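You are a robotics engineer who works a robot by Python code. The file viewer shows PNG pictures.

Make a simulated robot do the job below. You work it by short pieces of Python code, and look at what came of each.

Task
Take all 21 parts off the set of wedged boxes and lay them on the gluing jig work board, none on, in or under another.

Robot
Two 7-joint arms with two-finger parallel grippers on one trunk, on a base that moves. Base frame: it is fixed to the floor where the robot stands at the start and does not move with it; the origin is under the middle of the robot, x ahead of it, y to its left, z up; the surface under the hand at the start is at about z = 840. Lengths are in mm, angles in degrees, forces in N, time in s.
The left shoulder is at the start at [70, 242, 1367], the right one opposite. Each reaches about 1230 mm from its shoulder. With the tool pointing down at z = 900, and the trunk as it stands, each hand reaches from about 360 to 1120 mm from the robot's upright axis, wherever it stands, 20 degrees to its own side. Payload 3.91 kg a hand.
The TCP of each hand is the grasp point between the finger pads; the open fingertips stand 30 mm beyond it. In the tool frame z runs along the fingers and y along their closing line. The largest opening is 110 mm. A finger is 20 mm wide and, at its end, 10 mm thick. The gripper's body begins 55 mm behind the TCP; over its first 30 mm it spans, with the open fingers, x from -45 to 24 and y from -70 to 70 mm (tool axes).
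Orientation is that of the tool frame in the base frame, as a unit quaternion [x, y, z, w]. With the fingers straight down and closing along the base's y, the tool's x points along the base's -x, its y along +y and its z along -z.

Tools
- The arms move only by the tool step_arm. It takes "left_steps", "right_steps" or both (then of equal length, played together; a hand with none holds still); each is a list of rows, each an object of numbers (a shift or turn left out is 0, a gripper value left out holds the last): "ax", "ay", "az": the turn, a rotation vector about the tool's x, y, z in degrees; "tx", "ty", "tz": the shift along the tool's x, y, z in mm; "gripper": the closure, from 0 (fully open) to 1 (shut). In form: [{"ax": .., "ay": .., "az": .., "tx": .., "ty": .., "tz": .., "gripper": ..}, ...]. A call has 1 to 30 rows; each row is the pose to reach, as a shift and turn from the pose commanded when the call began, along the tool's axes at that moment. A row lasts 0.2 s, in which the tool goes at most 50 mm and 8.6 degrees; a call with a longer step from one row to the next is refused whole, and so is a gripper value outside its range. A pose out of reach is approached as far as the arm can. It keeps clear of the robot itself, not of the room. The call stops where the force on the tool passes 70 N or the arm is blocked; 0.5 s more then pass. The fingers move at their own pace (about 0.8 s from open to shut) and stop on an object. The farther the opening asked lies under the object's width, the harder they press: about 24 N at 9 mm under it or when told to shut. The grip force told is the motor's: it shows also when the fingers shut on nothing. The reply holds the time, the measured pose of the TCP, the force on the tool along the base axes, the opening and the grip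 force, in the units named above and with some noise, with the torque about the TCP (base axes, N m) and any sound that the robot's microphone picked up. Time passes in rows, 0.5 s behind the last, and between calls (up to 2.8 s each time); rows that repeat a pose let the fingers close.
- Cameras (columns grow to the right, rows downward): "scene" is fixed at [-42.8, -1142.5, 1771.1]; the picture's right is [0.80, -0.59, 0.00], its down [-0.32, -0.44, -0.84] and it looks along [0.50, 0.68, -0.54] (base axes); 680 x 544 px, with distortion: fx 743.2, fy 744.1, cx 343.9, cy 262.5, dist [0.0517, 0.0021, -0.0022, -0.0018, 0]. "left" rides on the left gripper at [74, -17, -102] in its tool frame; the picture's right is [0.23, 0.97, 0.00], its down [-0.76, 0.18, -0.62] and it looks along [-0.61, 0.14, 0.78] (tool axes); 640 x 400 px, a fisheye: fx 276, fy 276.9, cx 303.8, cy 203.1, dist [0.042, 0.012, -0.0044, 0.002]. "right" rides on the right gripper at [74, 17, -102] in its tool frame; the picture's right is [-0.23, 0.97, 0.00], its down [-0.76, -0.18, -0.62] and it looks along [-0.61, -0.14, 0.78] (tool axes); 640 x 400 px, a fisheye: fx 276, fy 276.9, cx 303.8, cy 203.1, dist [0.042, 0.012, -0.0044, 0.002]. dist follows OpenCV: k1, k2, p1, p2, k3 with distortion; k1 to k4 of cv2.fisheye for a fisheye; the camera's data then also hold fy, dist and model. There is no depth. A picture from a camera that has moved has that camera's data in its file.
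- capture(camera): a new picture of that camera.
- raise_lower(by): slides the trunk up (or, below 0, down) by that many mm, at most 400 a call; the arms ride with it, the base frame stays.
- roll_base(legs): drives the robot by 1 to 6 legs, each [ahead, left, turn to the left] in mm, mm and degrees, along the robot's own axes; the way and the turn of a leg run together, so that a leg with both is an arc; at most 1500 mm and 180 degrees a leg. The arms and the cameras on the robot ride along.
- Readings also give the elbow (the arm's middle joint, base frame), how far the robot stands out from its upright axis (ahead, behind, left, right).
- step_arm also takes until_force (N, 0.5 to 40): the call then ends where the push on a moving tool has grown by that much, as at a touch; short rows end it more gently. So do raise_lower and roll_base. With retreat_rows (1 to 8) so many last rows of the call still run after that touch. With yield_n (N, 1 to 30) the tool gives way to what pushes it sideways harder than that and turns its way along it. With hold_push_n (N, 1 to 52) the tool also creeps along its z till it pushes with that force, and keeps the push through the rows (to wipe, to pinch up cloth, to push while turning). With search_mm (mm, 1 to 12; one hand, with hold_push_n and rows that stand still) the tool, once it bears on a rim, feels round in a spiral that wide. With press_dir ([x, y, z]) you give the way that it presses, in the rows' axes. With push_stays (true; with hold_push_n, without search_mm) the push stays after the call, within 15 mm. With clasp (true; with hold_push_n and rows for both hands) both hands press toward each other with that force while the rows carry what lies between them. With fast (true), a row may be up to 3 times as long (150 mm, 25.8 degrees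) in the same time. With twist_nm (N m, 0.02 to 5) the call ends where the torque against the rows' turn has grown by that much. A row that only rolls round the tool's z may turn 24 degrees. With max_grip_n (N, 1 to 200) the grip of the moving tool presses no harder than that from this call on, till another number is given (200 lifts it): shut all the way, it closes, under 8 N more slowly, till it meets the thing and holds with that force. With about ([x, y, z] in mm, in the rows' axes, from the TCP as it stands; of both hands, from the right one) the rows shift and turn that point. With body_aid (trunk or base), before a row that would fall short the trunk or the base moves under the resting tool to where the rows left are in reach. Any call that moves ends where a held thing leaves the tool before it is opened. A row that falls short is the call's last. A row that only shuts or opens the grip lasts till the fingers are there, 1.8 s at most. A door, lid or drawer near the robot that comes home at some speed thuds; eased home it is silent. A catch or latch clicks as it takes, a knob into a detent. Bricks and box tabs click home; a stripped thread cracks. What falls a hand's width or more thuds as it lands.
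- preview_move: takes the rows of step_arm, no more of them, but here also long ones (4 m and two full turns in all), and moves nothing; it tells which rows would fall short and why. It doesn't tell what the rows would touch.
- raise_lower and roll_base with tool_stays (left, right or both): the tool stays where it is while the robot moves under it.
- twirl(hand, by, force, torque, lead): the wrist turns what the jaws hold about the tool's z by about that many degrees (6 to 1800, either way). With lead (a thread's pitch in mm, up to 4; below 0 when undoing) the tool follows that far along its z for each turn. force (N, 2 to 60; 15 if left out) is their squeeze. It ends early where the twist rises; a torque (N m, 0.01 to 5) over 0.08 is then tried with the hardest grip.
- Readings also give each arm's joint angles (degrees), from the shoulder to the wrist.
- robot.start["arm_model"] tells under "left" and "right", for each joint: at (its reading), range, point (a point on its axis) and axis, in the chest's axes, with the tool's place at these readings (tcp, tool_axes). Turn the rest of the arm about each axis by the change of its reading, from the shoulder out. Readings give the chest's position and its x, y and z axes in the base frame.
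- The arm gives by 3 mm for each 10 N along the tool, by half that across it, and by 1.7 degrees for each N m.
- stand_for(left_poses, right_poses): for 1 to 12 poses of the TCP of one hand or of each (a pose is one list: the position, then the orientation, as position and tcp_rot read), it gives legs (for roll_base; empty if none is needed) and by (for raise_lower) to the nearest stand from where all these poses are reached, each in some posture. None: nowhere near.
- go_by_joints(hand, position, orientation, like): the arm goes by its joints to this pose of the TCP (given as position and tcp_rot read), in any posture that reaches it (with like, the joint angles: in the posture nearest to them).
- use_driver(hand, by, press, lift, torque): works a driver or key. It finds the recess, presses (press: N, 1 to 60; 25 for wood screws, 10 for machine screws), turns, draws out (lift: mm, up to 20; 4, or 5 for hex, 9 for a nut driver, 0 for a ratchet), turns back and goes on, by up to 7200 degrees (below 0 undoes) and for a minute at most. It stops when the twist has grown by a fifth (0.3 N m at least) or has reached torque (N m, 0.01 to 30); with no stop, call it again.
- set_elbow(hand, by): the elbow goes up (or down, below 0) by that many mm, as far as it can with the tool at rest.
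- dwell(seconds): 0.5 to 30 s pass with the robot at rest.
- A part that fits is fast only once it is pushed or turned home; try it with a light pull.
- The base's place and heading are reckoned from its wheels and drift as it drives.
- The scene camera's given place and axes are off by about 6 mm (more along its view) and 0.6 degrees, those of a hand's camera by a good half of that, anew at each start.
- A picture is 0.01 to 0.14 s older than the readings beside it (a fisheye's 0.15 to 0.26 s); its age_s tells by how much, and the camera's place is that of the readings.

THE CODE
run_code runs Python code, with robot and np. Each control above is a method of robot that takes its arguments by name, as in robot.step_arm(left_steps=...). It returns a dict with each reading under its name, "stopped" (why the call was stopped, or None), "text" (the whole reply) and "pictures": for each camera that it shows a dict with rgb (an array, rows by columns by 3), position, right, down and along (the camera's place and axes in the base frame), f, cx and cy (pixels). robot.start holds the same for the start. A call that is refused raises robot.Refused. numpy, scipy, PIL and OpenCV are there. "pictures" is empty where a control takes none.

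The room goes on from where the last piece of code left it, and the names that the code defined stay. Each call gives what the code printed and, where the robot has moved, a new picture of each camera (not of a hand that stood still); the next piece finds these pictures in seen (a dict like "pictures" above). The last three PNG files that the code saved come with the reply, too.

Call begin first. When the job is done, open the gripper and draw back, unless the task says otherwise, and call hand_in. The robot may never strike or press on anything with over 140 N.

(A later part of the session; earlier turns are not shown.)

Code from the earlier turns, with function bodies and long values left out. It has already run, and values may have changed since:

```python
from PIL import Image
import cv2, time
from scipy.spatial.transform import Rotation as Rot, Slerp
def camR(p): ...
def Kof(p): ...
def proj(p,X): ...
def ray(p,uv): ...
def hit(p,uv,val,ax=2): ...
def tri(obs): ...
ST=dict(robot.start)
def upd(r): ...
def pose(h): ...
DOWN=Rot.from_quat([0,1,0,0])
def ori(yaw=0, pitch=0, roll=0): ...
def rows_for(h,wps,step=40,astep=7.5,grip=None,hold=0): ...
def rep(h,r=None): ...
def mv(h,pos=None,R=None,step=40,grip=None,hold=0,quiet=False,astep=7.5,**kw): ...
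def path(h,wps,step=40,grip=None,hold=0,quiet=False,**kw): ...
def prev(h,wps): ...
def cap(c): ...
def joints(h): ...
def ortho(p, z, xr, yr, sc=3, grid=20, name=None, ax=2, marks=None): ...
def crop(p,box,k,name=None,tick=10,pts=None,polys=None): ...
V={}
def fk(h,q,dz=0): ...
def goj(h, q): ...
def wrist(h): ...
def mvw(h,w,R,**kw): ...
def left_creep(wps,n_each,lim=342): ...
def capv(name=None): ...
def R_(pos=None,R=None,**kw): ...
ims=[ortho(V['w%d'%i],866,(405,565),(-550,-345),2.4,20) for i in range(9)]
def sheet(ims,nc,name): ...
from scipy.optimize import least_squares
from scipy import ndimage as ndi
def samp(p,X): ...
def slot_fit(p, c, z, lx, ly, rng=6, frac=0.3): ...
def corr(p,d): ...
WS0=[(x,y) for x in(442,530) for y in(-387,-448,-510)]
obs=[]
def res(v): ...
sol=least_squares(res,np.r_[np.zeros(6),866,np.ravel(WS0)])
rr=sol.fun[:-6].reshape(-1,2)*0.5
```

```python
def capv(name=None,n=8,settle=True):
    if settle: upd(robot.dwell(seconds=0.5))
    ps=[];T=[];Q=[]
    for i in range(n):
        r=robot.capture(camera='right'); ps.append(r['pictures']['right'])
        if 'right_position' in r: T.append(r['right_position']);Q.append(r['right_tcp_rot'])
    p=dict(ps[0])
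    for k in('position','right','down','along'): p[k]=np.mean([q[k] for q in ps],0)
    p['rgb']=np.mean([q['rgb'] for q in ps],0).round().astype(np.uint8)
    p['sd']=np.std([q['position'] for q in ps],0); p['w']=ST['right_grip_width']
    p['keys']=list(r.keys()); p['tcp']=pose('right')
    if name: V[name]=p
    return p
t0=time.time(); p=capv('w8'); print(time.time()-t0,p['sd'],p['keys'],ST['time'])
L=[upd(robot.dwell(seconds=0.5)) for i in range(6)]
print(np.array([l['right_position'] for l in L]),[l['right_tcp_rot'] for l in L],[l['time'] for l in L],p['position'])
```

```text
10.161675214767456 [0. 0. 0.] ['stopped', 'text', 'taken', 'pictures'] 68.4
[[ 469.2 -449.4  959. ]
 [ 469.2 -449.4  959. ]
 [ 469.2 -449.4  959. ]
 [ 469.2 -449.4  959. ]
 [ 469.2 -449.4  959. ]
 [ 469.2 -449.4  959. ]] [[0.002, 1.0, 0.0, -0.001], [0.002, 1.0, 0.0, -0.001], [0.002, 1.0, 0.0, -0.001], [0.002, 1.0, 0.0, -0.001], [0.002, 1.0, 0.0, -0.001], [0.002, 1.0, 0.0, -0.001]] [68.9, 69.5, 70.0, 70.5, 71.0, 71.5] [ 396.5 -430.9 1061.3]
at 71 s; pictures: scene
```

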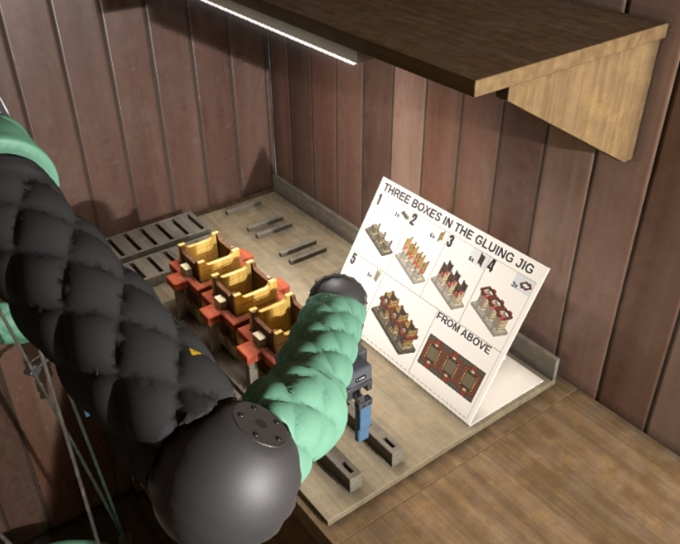

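```python
def capv(name=None,settle=True):
    if settle: upd(robot.dwell(seconds=0.5))
    p=dict(cap('right')); p['tcp']=pose('right'); p['w']=ST['right_grip_width']
    if name: V[name]=p
    return p
def grip(w,n=1,**kw):
    r=upd(robot.step_arm(right_steps=[dict(gripper=float(np.clip(1-w/110,0,1)))]*n,**kw))
    print('grip',w,'->',ST['right_grip_width'],ST['right_grasp_force'],'F',ST['right_contact_force'],r['stopped']); return r
D=sol.x[:6].copy()
def T2B(p,X): t,R=p['tcp']; return R.apply(np.array(X,float).reshape(-1,3))+t
capv('f110')
for w in(60,26,0):
    grip(w); capv('f%d'%w)
ims=[]
for w,box in((110,(370,110,490,240)),(60,(330,110,450,240)),(26,(270,110,390,240)),(0,(260,110,380,240))):
    p=V['f%d'%w]; h=p['w']/2
    ims.append(crop(corr(p,D),box,6,polys=[T2B(p,[(10,sg*h,30),(-10,sg*h,30),(-10,sg*h,-30),(10,sg*h,-30)]) for sg in(1,-1)]))
sheet(ims,2,'a.png')
```

```text
grip 60 -> 60.1 0.1 F [0.1, -0.3, 0.3] None
grip 26 -> 25.9 0.1 F [0.1, -0.1, 0.6] None
grip 0 -> 0.0 18.2 F [0.0, -0.4, -0.3] None
at 76 s; pictures: scene, right, a.png
```

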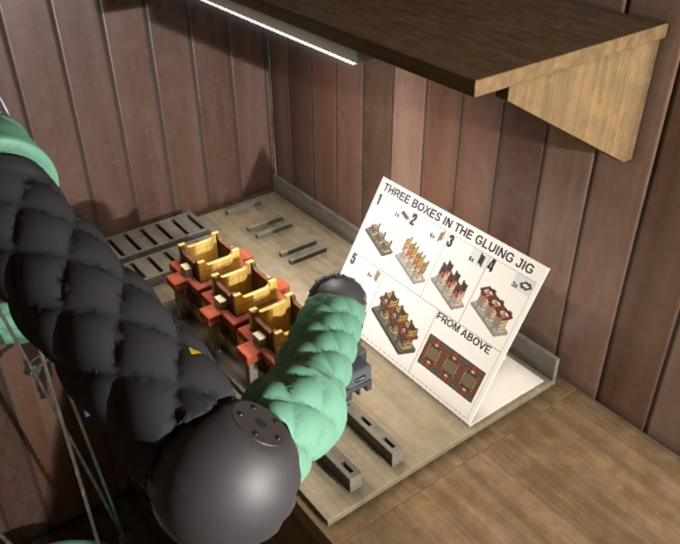

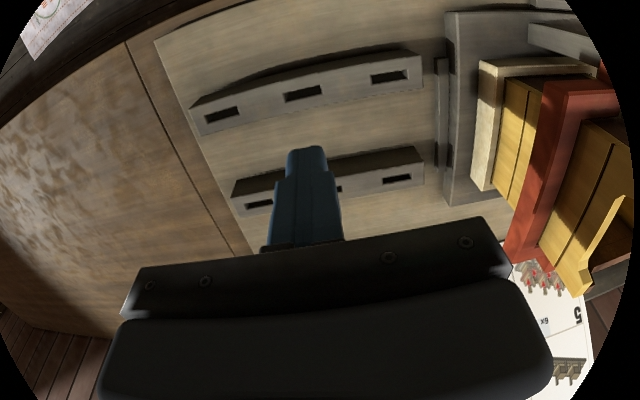

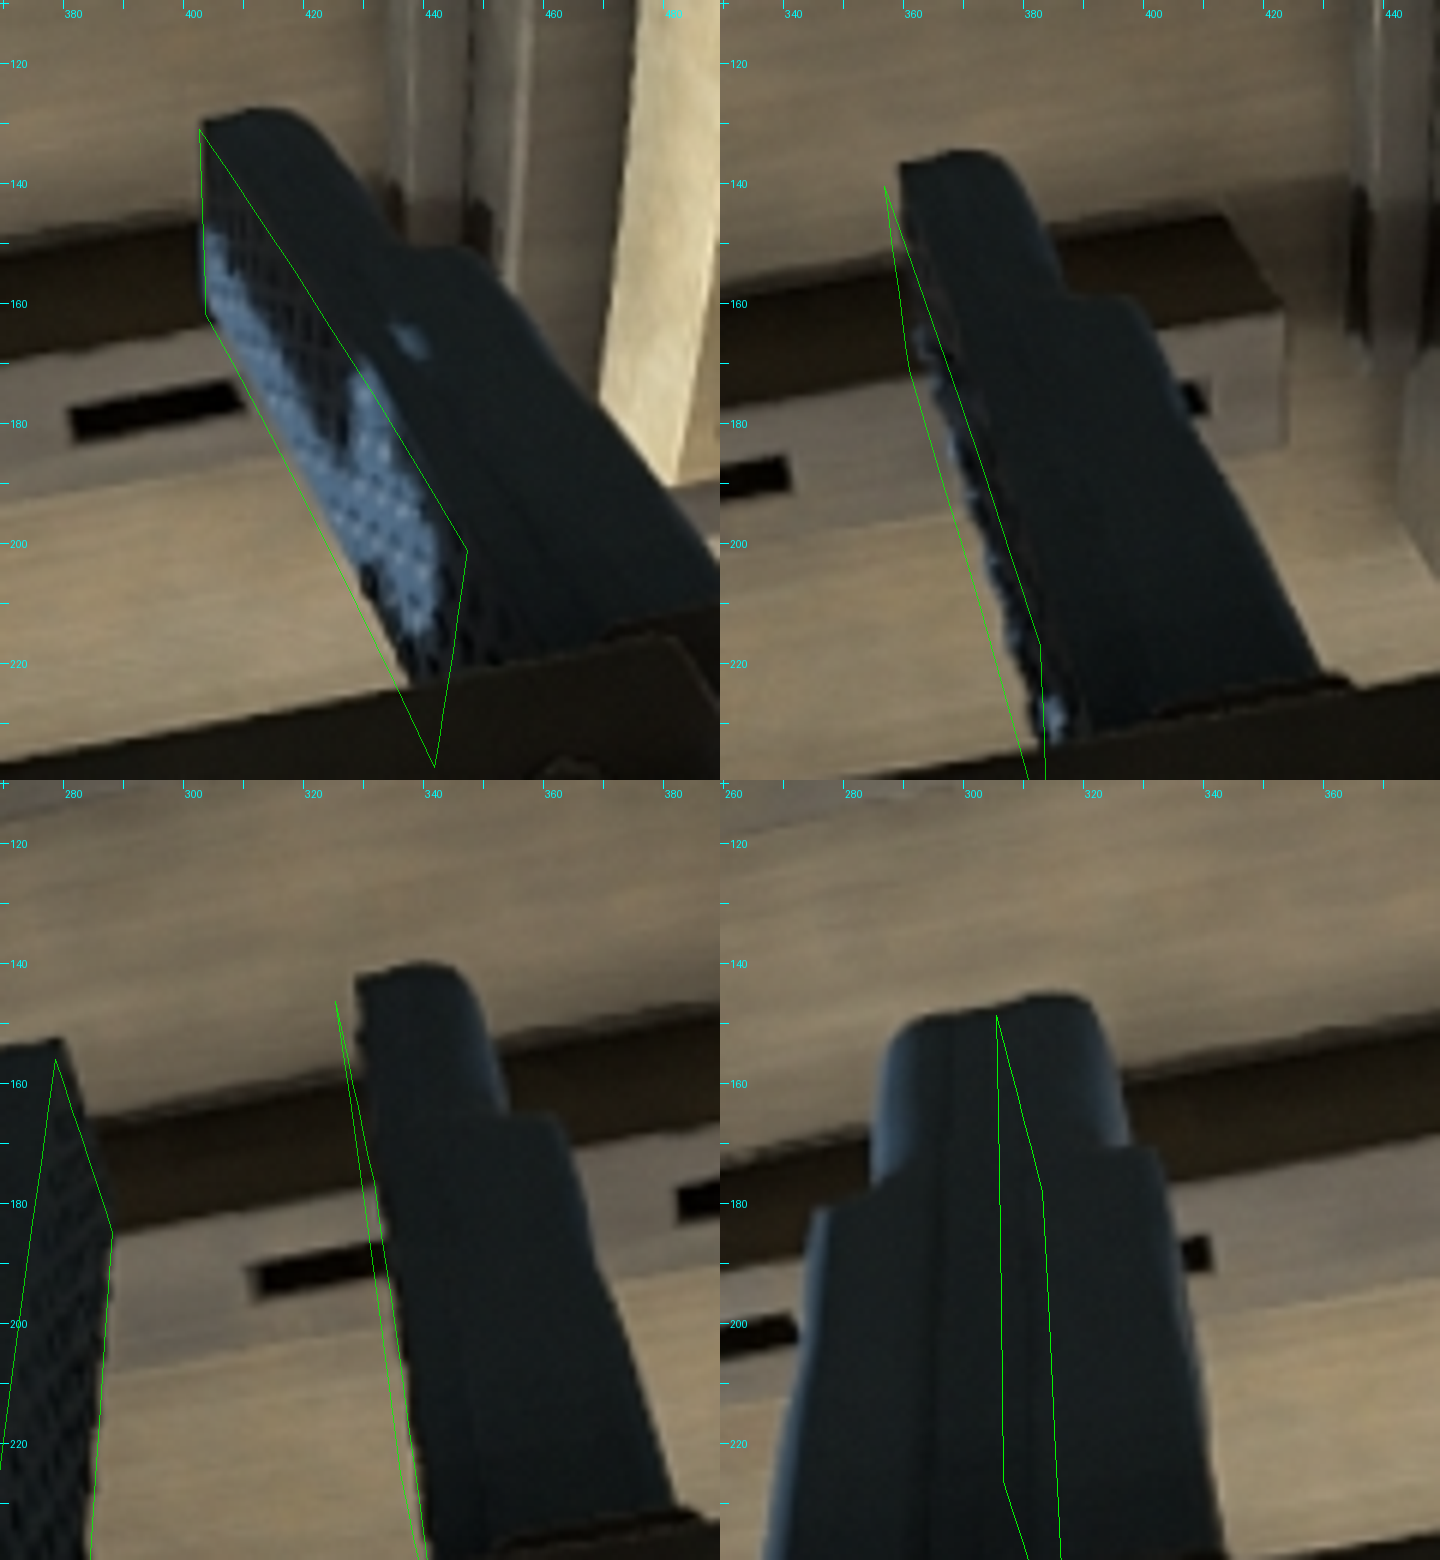

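```python
L=[]
for i in range(6):
    r=upd(robot.step_arm(right_steps=[dict(tx=0.0)])); 
    p=cap('right'); t,R=pose('right'); L.append(p)
    X,a,b=slot_fit(V['f0']|{'rgb':p['rgb'],'gray':None},(449,-446),866,7,26.5,rng=9)
    print(t,ST['right_tcp_rot'],p['position'],p['along']*100,X[:2],list(r['pictures'].keys()),ST['right_joint angles'])
print({k:(v['position']) for k,v in r['pictures'].items()})
```

```text
[ 468.3 -449.9  958.9] [0.003, 1.0, -0.002, 0.001] [ 395.4 -432.7 1060.8] [ 60.73 -14.69 -78.09] [ 449.58 -447.42] [] [10.6, 78.1, -43.8, 126.3, -120.6, 72.1, -132.7]
[ 468.3 -449.9  958.9] [0.003, 1.0, -0.002, 0.001] [ 395.4 -432.7 1060.8] [ 60.73 -14.69 -78.09] [ 449.58 -447.44] [] [10.6, 78.1, -43.8, 126.3, -120.6, 72.1, -132.7]
[ 468.2 -449.9  958.9] [0.003, 1.0, -0.002, 0.001] [ 395.4 -432.6 1060.8] [ 60.73 -14.69 -78.09] [ 449.59 -447.42] [] [10.6, 78.1, -43.8, 126.3, -120.6, 72.1, -132.7]
[ 468.3 -449.9  958.9] [0.003, 1.0, -0.002, 0.001] [ 395.4 -432.7 1060.8] [ 60.73 -14.69 -78.09] [ 449.6  -447.44] [] [10.6, 78.1, -43.8, 126.3, -120.6, 72.1, -132.7]
[ 468.2 -449.9  958.9] [0.003, 1.0, -0.002, 0.001] [ 395.3 -432.6 1060.7] [ 60.72 -14.69 -78.09] [ 449.6  -447.45] [] [10.6, 78.1, -43.8, 126.3, -120.6, 72.1, -132.7]
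[ 468.3 -449.9  958.9] [0.003, 1.0, -0.002, 0.001] [ 395.4 -432.7 1060.8] [ 60.73 -14.69 -78.09] [ 449.59 -447.44] [] [10.6, 78.1, -43.8, 126.3, -120.6, 72.1, -132.7]
{}
at 77 s; pictures: scene
```

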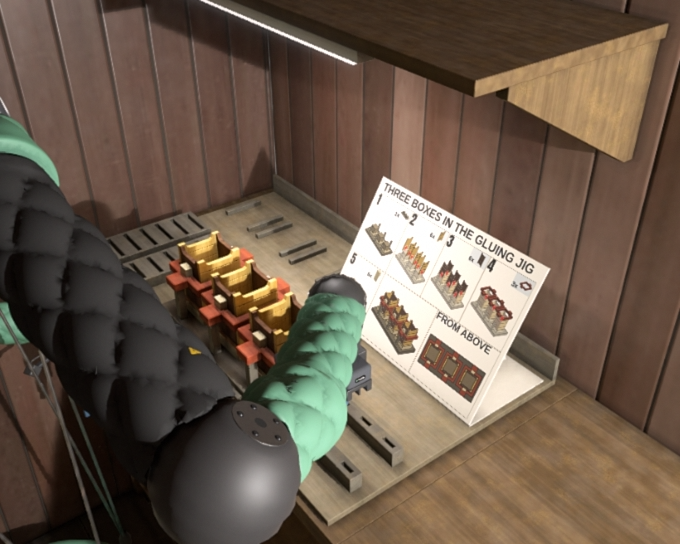

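```python
ref=V['f0']
def chk(p):
    t,R=p['tcp']; X,a,b=slot_fit(ref|{'rgb':p['rgb'],'gray':None},(449,-446),866,7,26.5,rng=9)
    print(t,np.degrees((DOWN.inv()*R).as_rotvec()),p['position'],p['along']*100,p['right']*100,X[:2])
for n in('w8','f110','f60','f26','f0'): chk(V[n])
for w in(10,20,10,20,10,20):
    upd(robot.step_arm(right_steps=[dict(gripper=1-w/110)])); chk(capv(settle=False))
```

```text
[ 469.2 -449.4  959. ] [0.   0.11 0.23] [ 396.5 -430.9 1061.3] [ 60.41 -14.71 -78.32] [23.26 97.26 -0.33] [ 448.9  -448.09]
[ 469.2 -449.4  959. ] [0.   0.11 0.23] [ 396.5 -430.9 1061.3] [ 60.42 -14.71 -78.32] [23.26 97.26 -0.33] [ 448.92 -448.11]
[ 468.  -450.2  958.5] [ 0.34 -0.23  0.34] [ 394.9 -430.9 1058.2] [ 60.92 -14.72 -77.92] [23.17 97.27 -0.26] [ 449.26 -447.67]
[ 468.1 -450.6  958.9] [ 0.23 -0.23  0.34] [ 395.2 -431.4 1058.7] [ 60.85 -14.64 -78.  ] [23.18 97.27 -0.18] [ 449.05 -447.16]
[ 468.2 -449.9  958.9] [ 0.23 -0.11  0.34] [ 395.4 -432.7 1060.8] [ 60.72 -14.69 -78.09] [23.19 97.27 -0.26] [ 449.6  -447.42]
[ 468.9 -449.6  958.5] [ 0.11 -0.11  0.34] [ 396.1 -430.8 1060.8] [ 60.64 -14.68 -78.16] [23.35 97.23 -0.16] [ 448.94 -447.99]
[ 469.1 -450.   958.9] [0.11 0.   0.34] [ 396.3 -431.3 1061.2] [ 60.57 -14.6  -78.23] [23.35 97.23 -0.08] [ 448.75 -447.62]
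[ 469.1 -449.5  960.6] [0.11 0.11 0.34] [ 396.6 -431.7 1062. ] [ 60.63 -14.52 -78.19] [23.15 97.28 -0.11] [ 449.3  -447.89]
[ 471.1 -450.6  958.6] [0.   0.11 0.34] [ 396.2 -433.1 1060.4] [ 60.38 -14.28 -78.42] [23.07 97.3   0.04] [ 449.42 -447.47]
[ 471.2 -450.2  958.7] [ 0.23 -0.23  0.34] [ 396.1 -431.9 1060.3] [ 60.84 -14.74 -77.98] [23.39 97.23 -0.13] [ 449.18 -448.01]
[ 468.7 -449.6  960.2] [ 0.11 -0.23  0.34] [ 395.7 -431.4 1060.2] [ 60.9  -14.69 -77.94] [23.23 97.26 -0.17] [ 449.42 -447.88]
at 82 s; pictures: scene, right
```

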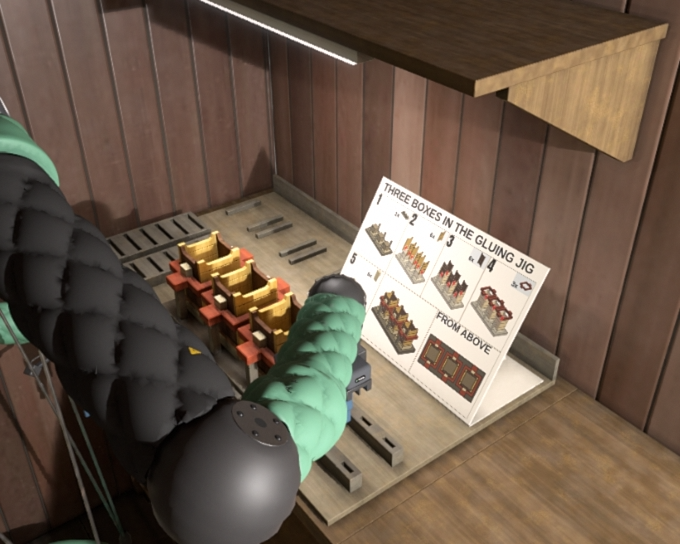

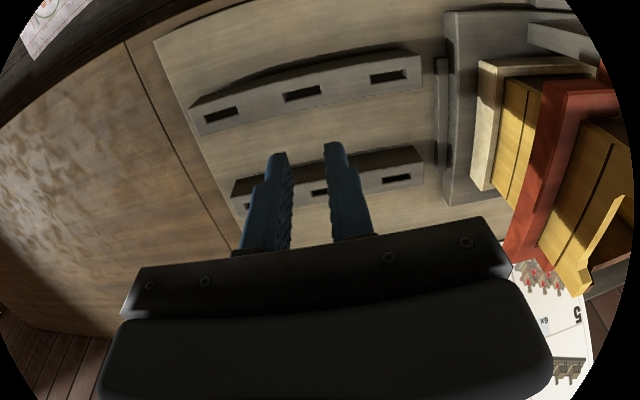

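```python
def gam(p,g=0.6):
    q=dict(p); q['rgb']=(255*(p['rgb']/255.)**g).astype(np.uint8); q.pop('gray',None); return q
ims=[crop(gam(V['w3']),(185,155,245,215),8),crop(gam(V['w3']),(385,115,445,175),8),crop(gam(V['f60']),(225,145,285,205),8),crop(gam(V['f60']),(340,120,400,180),8),crop(gam(V['f26']),(255,140,315,200),8),crop(gam(V['f26']),(310,125,370,185),8)]
sheet(ims,3,'a.png')
```

```text
at 82 s; pictures: a.png
```

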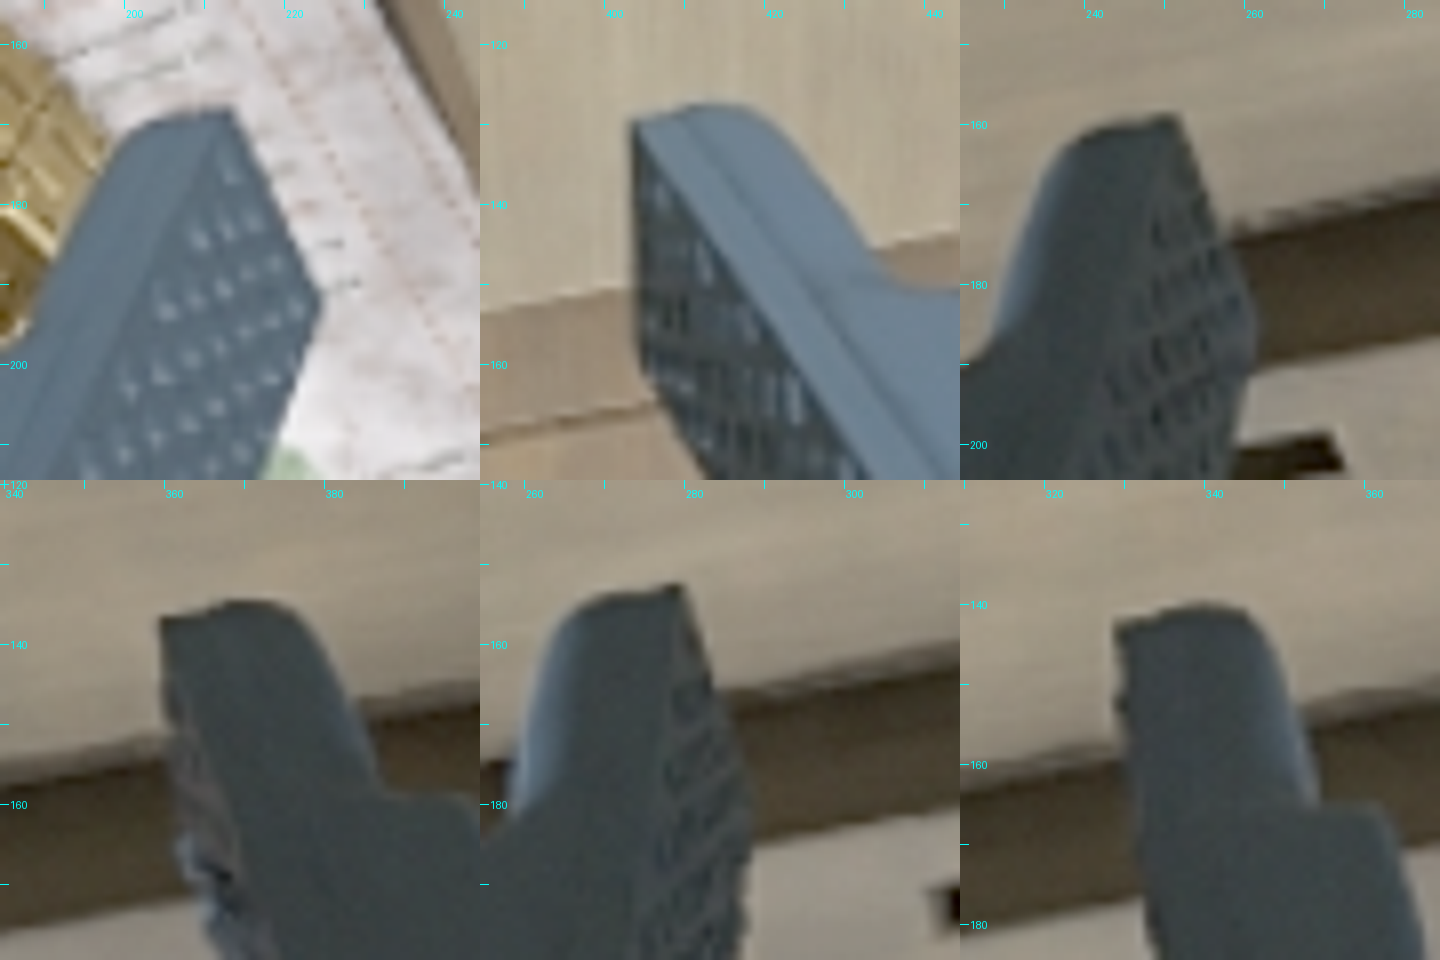

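```python
names=['w%d'%i for i in range(9)]+['f60','f26','f0']
pc=np.mean([V[n]['tcp'][1].inv().apply(V[n]['position']-V[n]['tcp'][0]) for n in names],0)
Rc=Rot.concatenate([V[n]['tcp'][1].inv()*Rot.from_matrix(camR(V[n])) for n in names]).mean()
print(pc,Rc.as_matrix().T*100)
PC0=np.array([74,17,-102.]); RC0=Rc
INTR={k:V['w0'][k] for k in('f','fy','cx','cy','dist','model')}
def mkcam(t,R,d,base=None):
    q=dict(base) if base else dict(INTR)
    q['position']=t+R.apply(PC0+RC0.apply(d[:3])); M=(R*RC0*Rot.from_rotvec(np.radians(d[3:6]))).as_matrix()
    q['right'],q['down'],q['along']=M.T; return q
def fuse(p):
    t1,R1=p['tcp']; R2=Rot.from_matrix(camR(p))*RC0.inv(); R=Rot.concatenate([R1,R2]).mean(weights=[1,2])
    t2=p['position']-R.apply(PC0); return (t1+t2)/2,R
FO=[(1,-55.1,213.5,167.9),(-1,-55.1,225,192),(1,55.1,403.3,129.5),(-1,55.1,404.1,160.8),(1,-30.05,251.8,158.6),(-1,-30.05,261.8,185.1),(1,30.05,359.4,136.8),(1,-12.95,280,152.4),(1,12.95,328.6,142.3)]
FU={n:fuse(V[n]) for n in names[:9]}
def res(v,wf=1):
    d=v[:6]; z=v[6]; hw,zt,dw=v[7:10]; P=v[10:22].reshape(-1,2); E=v[22:].reshape(-1,6); r=[]
    C={n:mkcam(FU[n][0]+E[i,:3],Rot.from_rotvec(np.radians(E[i,3:]))*FU[n][1],d) for i,n in enumerate(names[:9])}
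    for n,k,uv in obs: r+=list((hit(C[n],uv,z)[:2]-P[k])/0.2)
    c=mkcam(np.zeros(3),Rot.identity(),d)
    for sx,y,u,w in FO: r+=list(wf*(proj(c,[sx*hw,y+np.sign(y)*dw,zt])-(u,w))/0.5)
    return np.r_[r,d[:3]/4,d[3:]/0.5,(hw-10)/1,(zt-30)/0.7,dw/.5,(E/[.5,.5,.5,.12,.12,.12]).ravel()]
for wf in(0,1):
    sol=least_squares(res,np.r_[D,877,10,30,0,np.ravel(WS0),np.zeros(54)],args=(wf,))
    print(sol.x[:10],sol.cost); print(sol.x[10:22].reshape(-1,2).T)
print(sol.fun[2*len(obs):2*len(obs)+18]*.5); print(sol.x[22:].reshape(-1,6))
print(np.sqrt(np.diag(np.linalg.inv(sol.jac.T@sol.jac)))[:12])
D=sol.x[:6].copy()
```

```text
[  73.54   17.67 -101.6 ] [[-22.66  97.4    0.02]
 [-76.18 -17.71 -62.31]
 [-60.68 -14.13  78.21]]
[ -1.33  -2.21  -3.42  -0.46  -0.24  -0.11 878.36  10.    30.     0.  ] 19.039343063665417
[[ 442.82  442.83  442.8   527.26  527.29  527.28]
 [-388.17 -447.85 -507.54 -388.2  -447.69 -507.57]]
[ -1.89  -0.95  -6.07  -0.47  -0.02  -0.44 880.     9.72  30.2    0.69] 27.570575408528878
[[ 442.25  442.66  443.04  527.11  527.54  527.93]
 [-388.11 -448.09 -508.08 -387.57 -447.35 -507.53]]
[-0.57 -0.6  -0.01  0.73  0.02  0.32  0.09 -1.03 -0.04 -0.24  0.22  0.29 -0.23  0.31  0.4  -0.2  -0.13  0.37]
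[[-0.1   0.1  -0.08  0.02  0.02  0.09]
 [ 0.29  0.1   0.21  0.02 -0.06 -0.  ]
 [ 0.84  0.25 -0.28  0.04 -0.13  0.01]
 [-0.28 -0.28 -0.17 -0.02  0.08 -0.04]
 [-0.11 -0.48  0.34 -0.06  0.04 -0.02]
 [ 0.16  0.39 -0.07  0.04 -0.01 -0.03]
 [-0.22  0.02  0.63 -0.02  0.04  0.01]
 [-0.49  0.43 -0.54  0.07  0.08 -0.02]
 [-0.08 -0.52 -0.04 -0.05 -0.   -0.04]]
[0.36 0.55 0.88 0.11 0.12 0.12 1.1  0.13 0.66 0.18 0.31 0.33]
at 82 s; pictures: none, as the robot has not moved
```

```python
class E: pass
E.t=np.array([469.1,-449.8,959.1]); E.R=DOWN*Rot.from_rotvec(np.radians([0.15,-0.05,0.32])); E.P=0.1; E.Q=0.003; E.last=None
def meas_upd(force_ok=True):
    t,R=pose('right')
    if E.last is not None and np.linalg.norm(t-E.last)<0.16: return
    E.last=t
    if np.linalg.norm(ST['right_contact_force'])>3.5: return
    k=E.P/(E.P+0.55); E.t=E.t+k*(t-E.t); E.P*=1-k
    k=E.Q/(E.Q+0.02); E.R=E.R*Rot.from_rotvec(k*(E.R.inv()*R).as_rotvec()); E.Q*=1-k
def yaw_of(R): yv=R.apply([0,1,0]); return np.degrees(np.arctan2(-yv[0],yv[1]))
SKIP=('time','left_','right_','trunk travel','robot x','stands out','chest','stops so far','right joints allow')
def show(r,tag=''):
    print(tag,'est',E.t.round(1),'meas',np.array(ST['right_position']),'yaw %.1f'%yaw_of(E.R),'F',ST['right_contact_force'],'w',ST['right_grip_width'],'g',ST['right_grasp_force'],'elb',np.round(ST['right_elbow']).astype(int).tolist(),'q',np.round(ST['right_joint angles']).astype(int).tolist())
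    notes(r)
def notes(r):
    ex=[l for l in r['text'].split('\n') if not l.startswith(SKIP)]
    if ex: print('  >>',ex)
def mkrows(wps,step=40,astep=7.5):
    rows=[];ps=[]; pa,Ra=E.t,E.R
    for w in wps:
        pb=np.array(w[0],float) if w[0] is not None else pa; Rb=w[1] if w[1] is not None else Ra
        st=w[2] if len(w)>2 else step
        dr=(Ra.inv()*Rb).as_rotvec()
        n=max(1,int(np.ceil(max(np.linalg.norm(pb-pa)/st,np.degrees(np.linalg.norm(dr))/astep)-1e-6)))
        ps+=[(pa+(pb-pa)*i/n,Ra*Rot.from_rotvec(dr*i/n)) for i in range(1,n+1)]
        pa,Ra=pb,Rb
    return ps
def torows(ps,w=None):
    rows=[]
    for p,R in ps:
        t=E.R.inv().apply(p-E.t); a=np.degrees((E.R.inv()*R).as_rotvec())
        row=dict(tx=t[0],ty=t[1],tz=t[2],ax=a[0],ay=a[1],az=a[2])
        if w is not None: row['gripper']=np.clip(1-w/110,0,1)
        rows.append({k:float(v) for k,v in row.items()})
    return rows
def run(ps,w=None,quiet=False,tag='',**kw):
    while ps:
        n=min(len(ps),30)
        while np.degrees(max((E.R.inv()*R).magnitude() for _,R in ps[:n]))>170: n-=1
        part,ps=ps[:n],ps[n:]
        r=upd(robot.step_arm(right_steps=torows(part,w),**kw))
        dist=np.linalg.norm(part[-1][0]-E.t); ang=np.degrees((E.R.inv()*part[-1][1]).magnitude())
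        t,R=pose('right')
        if r['stopped'] or np.linalg.norm(t-part[-1][0])>6+0.35*np.linalg.norm(ST['right_contact_force']):
            E.t,E.R=t,R; E.P=0.6;E.Q=0.02;E.last=t
            if not r['stopped']: print('!! off target by',t-part[-1][0])
            show(r,tag); return r
        E.t,E.R=part[-1]; E.P+=min(0.6,0.01+(dist*0.003)**2+(ang*0.005)**2); E.Q+=min(0.02,0.0002+(dist*0.0003)**2+(ang*0.001)**2)
        meas_upd()
        if quiet or ps: notes(r)
    if not quiet: show(r,tag)
    return r
def go(pos=None,R=None,step=40,hold=0,**kw):
    ps=mkrows([(pos,R)],step); return run(ps+[ps[-1]]*hold,**kw)
def via(wps,step=40,hold=0,**kw):
    ps=mkrows(wps,step); return run(ps+[ps[-1]]*hold,**kw)
def rel(d,step=10,hold=0,**kw): return go(E.t+np.array(d,float),None,step,hold,**kw)
def grip(w,n=1,**kw):
    r=run([(E.t,E.R)]*n,w=w,quiet=True,**kw)
    print('grip',w,'->',ST['right_grip_width'],'g',ST['right_grasp_force'],'F',ST['right_contact_force'],'T',ST['right_ft_torque']); return r
def look(name=None):
    upd(robot.dwell(seconds=0.5)); meas_upd()
    p=dict(cap('right')); 
    R2=Rot.from_matrix(camR(p))*RC0.inv()
    if np.linalg.norm(ST['right_contact_force'])<3.5 and (E.__dict__.get('lastc') is None or np.linalg.norm(p['position']-E.lastc)>0.2):
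        k=E.Q/(E.Q+0.015); E.R=E.R*Rot.from_rotvec(k*(E.R.inv()*R2).as_rotvec()); E.Q*=1-k
        k=E.P/(E.P+0.55); E.t=E.t+k*(p['position']-E.R.apply(PC0)-E.t); E.P*=1-k
    E.lastc=p['position']
    p['raw']=(p['position'].copy(),R2); p['tcp']=(E.t.copy(),E.R); p['w']=ST['right_grip_width']
    p=mkcam(E.t,E.R,D,p)
    if name: V[name]=p
    return p
def Fm(t=0.6):
    r=upd(robot.dwell(seconds=t)); return np.array(r['right_mean force'])
go((490,-440,1060),ori(0,-12),w=110)
go((490,-330,1060),ori(0,-12)); look('j0')
go((490,-270,1060),ori(0,-12)); look('j1')
go((490,-140,1060),ori(0,-12)); look('j2')
go((490,-10,1060),ori(0,-12)); look('j3')
```

```text
est [ 489.4 -440.4 1060.3] meas [ 487.7 -441.4 1061. ] yaw 0.0 F [-0.9, -0.3, 0.1] w 109.9 g 0.1 elb [150, -762, 1323] q [21, 76, -40, 127, -103, 92, -135]
 est [ 489.3 -330.  1060.7] meas [ 487.8 -329.9 1062. ] yaw 0.0 F [-0.1, -0.4, -0.2] w 109.9 g 0.1 elb [207, -719, 1227] q [26, 64, -44, 131, -108, 101, -124]
 est [ 489.9 -270.  1059.8] meas [ 489.5 -269.9 1059. ] yaw 0.0 F [-0.2, -0.3, 0.1] w 109.9 g 0.1 elb [250, -684, 1200] q [31, 58, -50, 131, -109, 104, -118]
 est [ 490.3 -139.5 1059.8] meas [ 490.9 -138.3 1059.5] yaw -0.0 F [1.2, -0.7, -1.3] w 109.9 g 0.0 elb [370, -610, 1191] q [46, 46, -68, 130, -108, 102, -103]
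 est [ 490.4   -9.6 1060.1] meas [ 491.2   -8.7 1060.3] yaw 0.0 F [0.0, -0.6, 0.3] w 109.9 g 0.1 elb [463, -501, 1189] q [55, 32, -78, 124, -107, 100, -92]
at 90 s; pictures: scene, right
```

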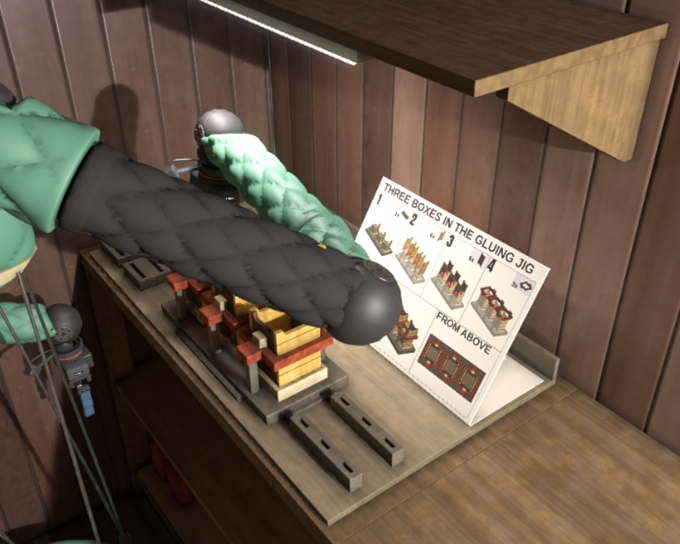

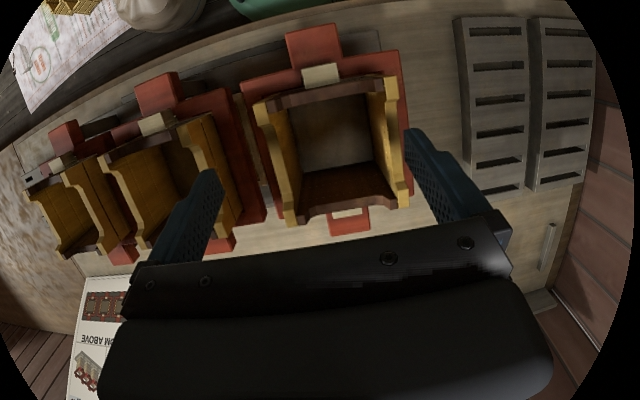

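```python
def elbow(by):
    r=upd(robot.set_elbow(hand='right',by=float(by))); E.P+=0.3; E.Q+=0.01; meas_upd(); show(r,'elbow')
elbow(70)
go((570,-10,1060),ori(0,-15)); look('j4')
go((490,-10,1060),ori(-90,0)); look('j5')
go((490,110,1020),ori(-90,0)); look('j6')
go((515,180,1060),ori(-90,-10)); look('r0')
crop(gam(V['j6'],0.75),(180,30,440,250),6,'a.png')
crop(gam(V['j5'],0.75),(180,0,440,220),6,'b.png')
crop(gam(V['j3'],0.75),(210,15,470,245),6,'c.png')
```

```text
elbow est [ 490.9   -9.1 1060. ] meas [ 491.    -8.7 1060.2] yaw 0.1 F [0.0, -0.4, -0.5] w 109.9 g 0.1 elb [495, -510, 1243] q [63, 33, -88, 124, -104, 92, -90]
 est [ 569.6  -11.  1060.6] meas [ 569.   -12.8 1061.7] yaw 0.0 F [0.4, -0.8, -1.3] w 109.9 g 0.0 elb [505, -501, 1260] q [65, 32, -86, 115, -98, 93, -98]
 est [ 489.5   -9.7 1058.9] meas [ 488.8   -9.3 1057.3] yaw -90.1 F [-1.1, 0.8, -0.4] w 109.9 g 0.1 elb [461, -508, 1195] q [56, 33, -82, 129, -120, 98, 1]
 est [ 490.   110.2 1020.5] meas [ 489.9  110.6 1021.6] yaw -90.0 F [0.1, -0.8, 0.3] w 109.9 g 0.0 elb [500, -388, 1156] q [55, 19, -85, 119, -123, 99, 5]
 est [ 514.7  180.1 1059.6] meas [ 513.8  180.4 1058.5] yaw -90.0 F [0.5, 0.0, 0.3] w 109.9 g 0.0 elb [513, -346, 1157] q [55, 15, -81, 115, -122, 93, 4]
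at 100 s; pictures: scene, right, a.png, b.png, c.png
```

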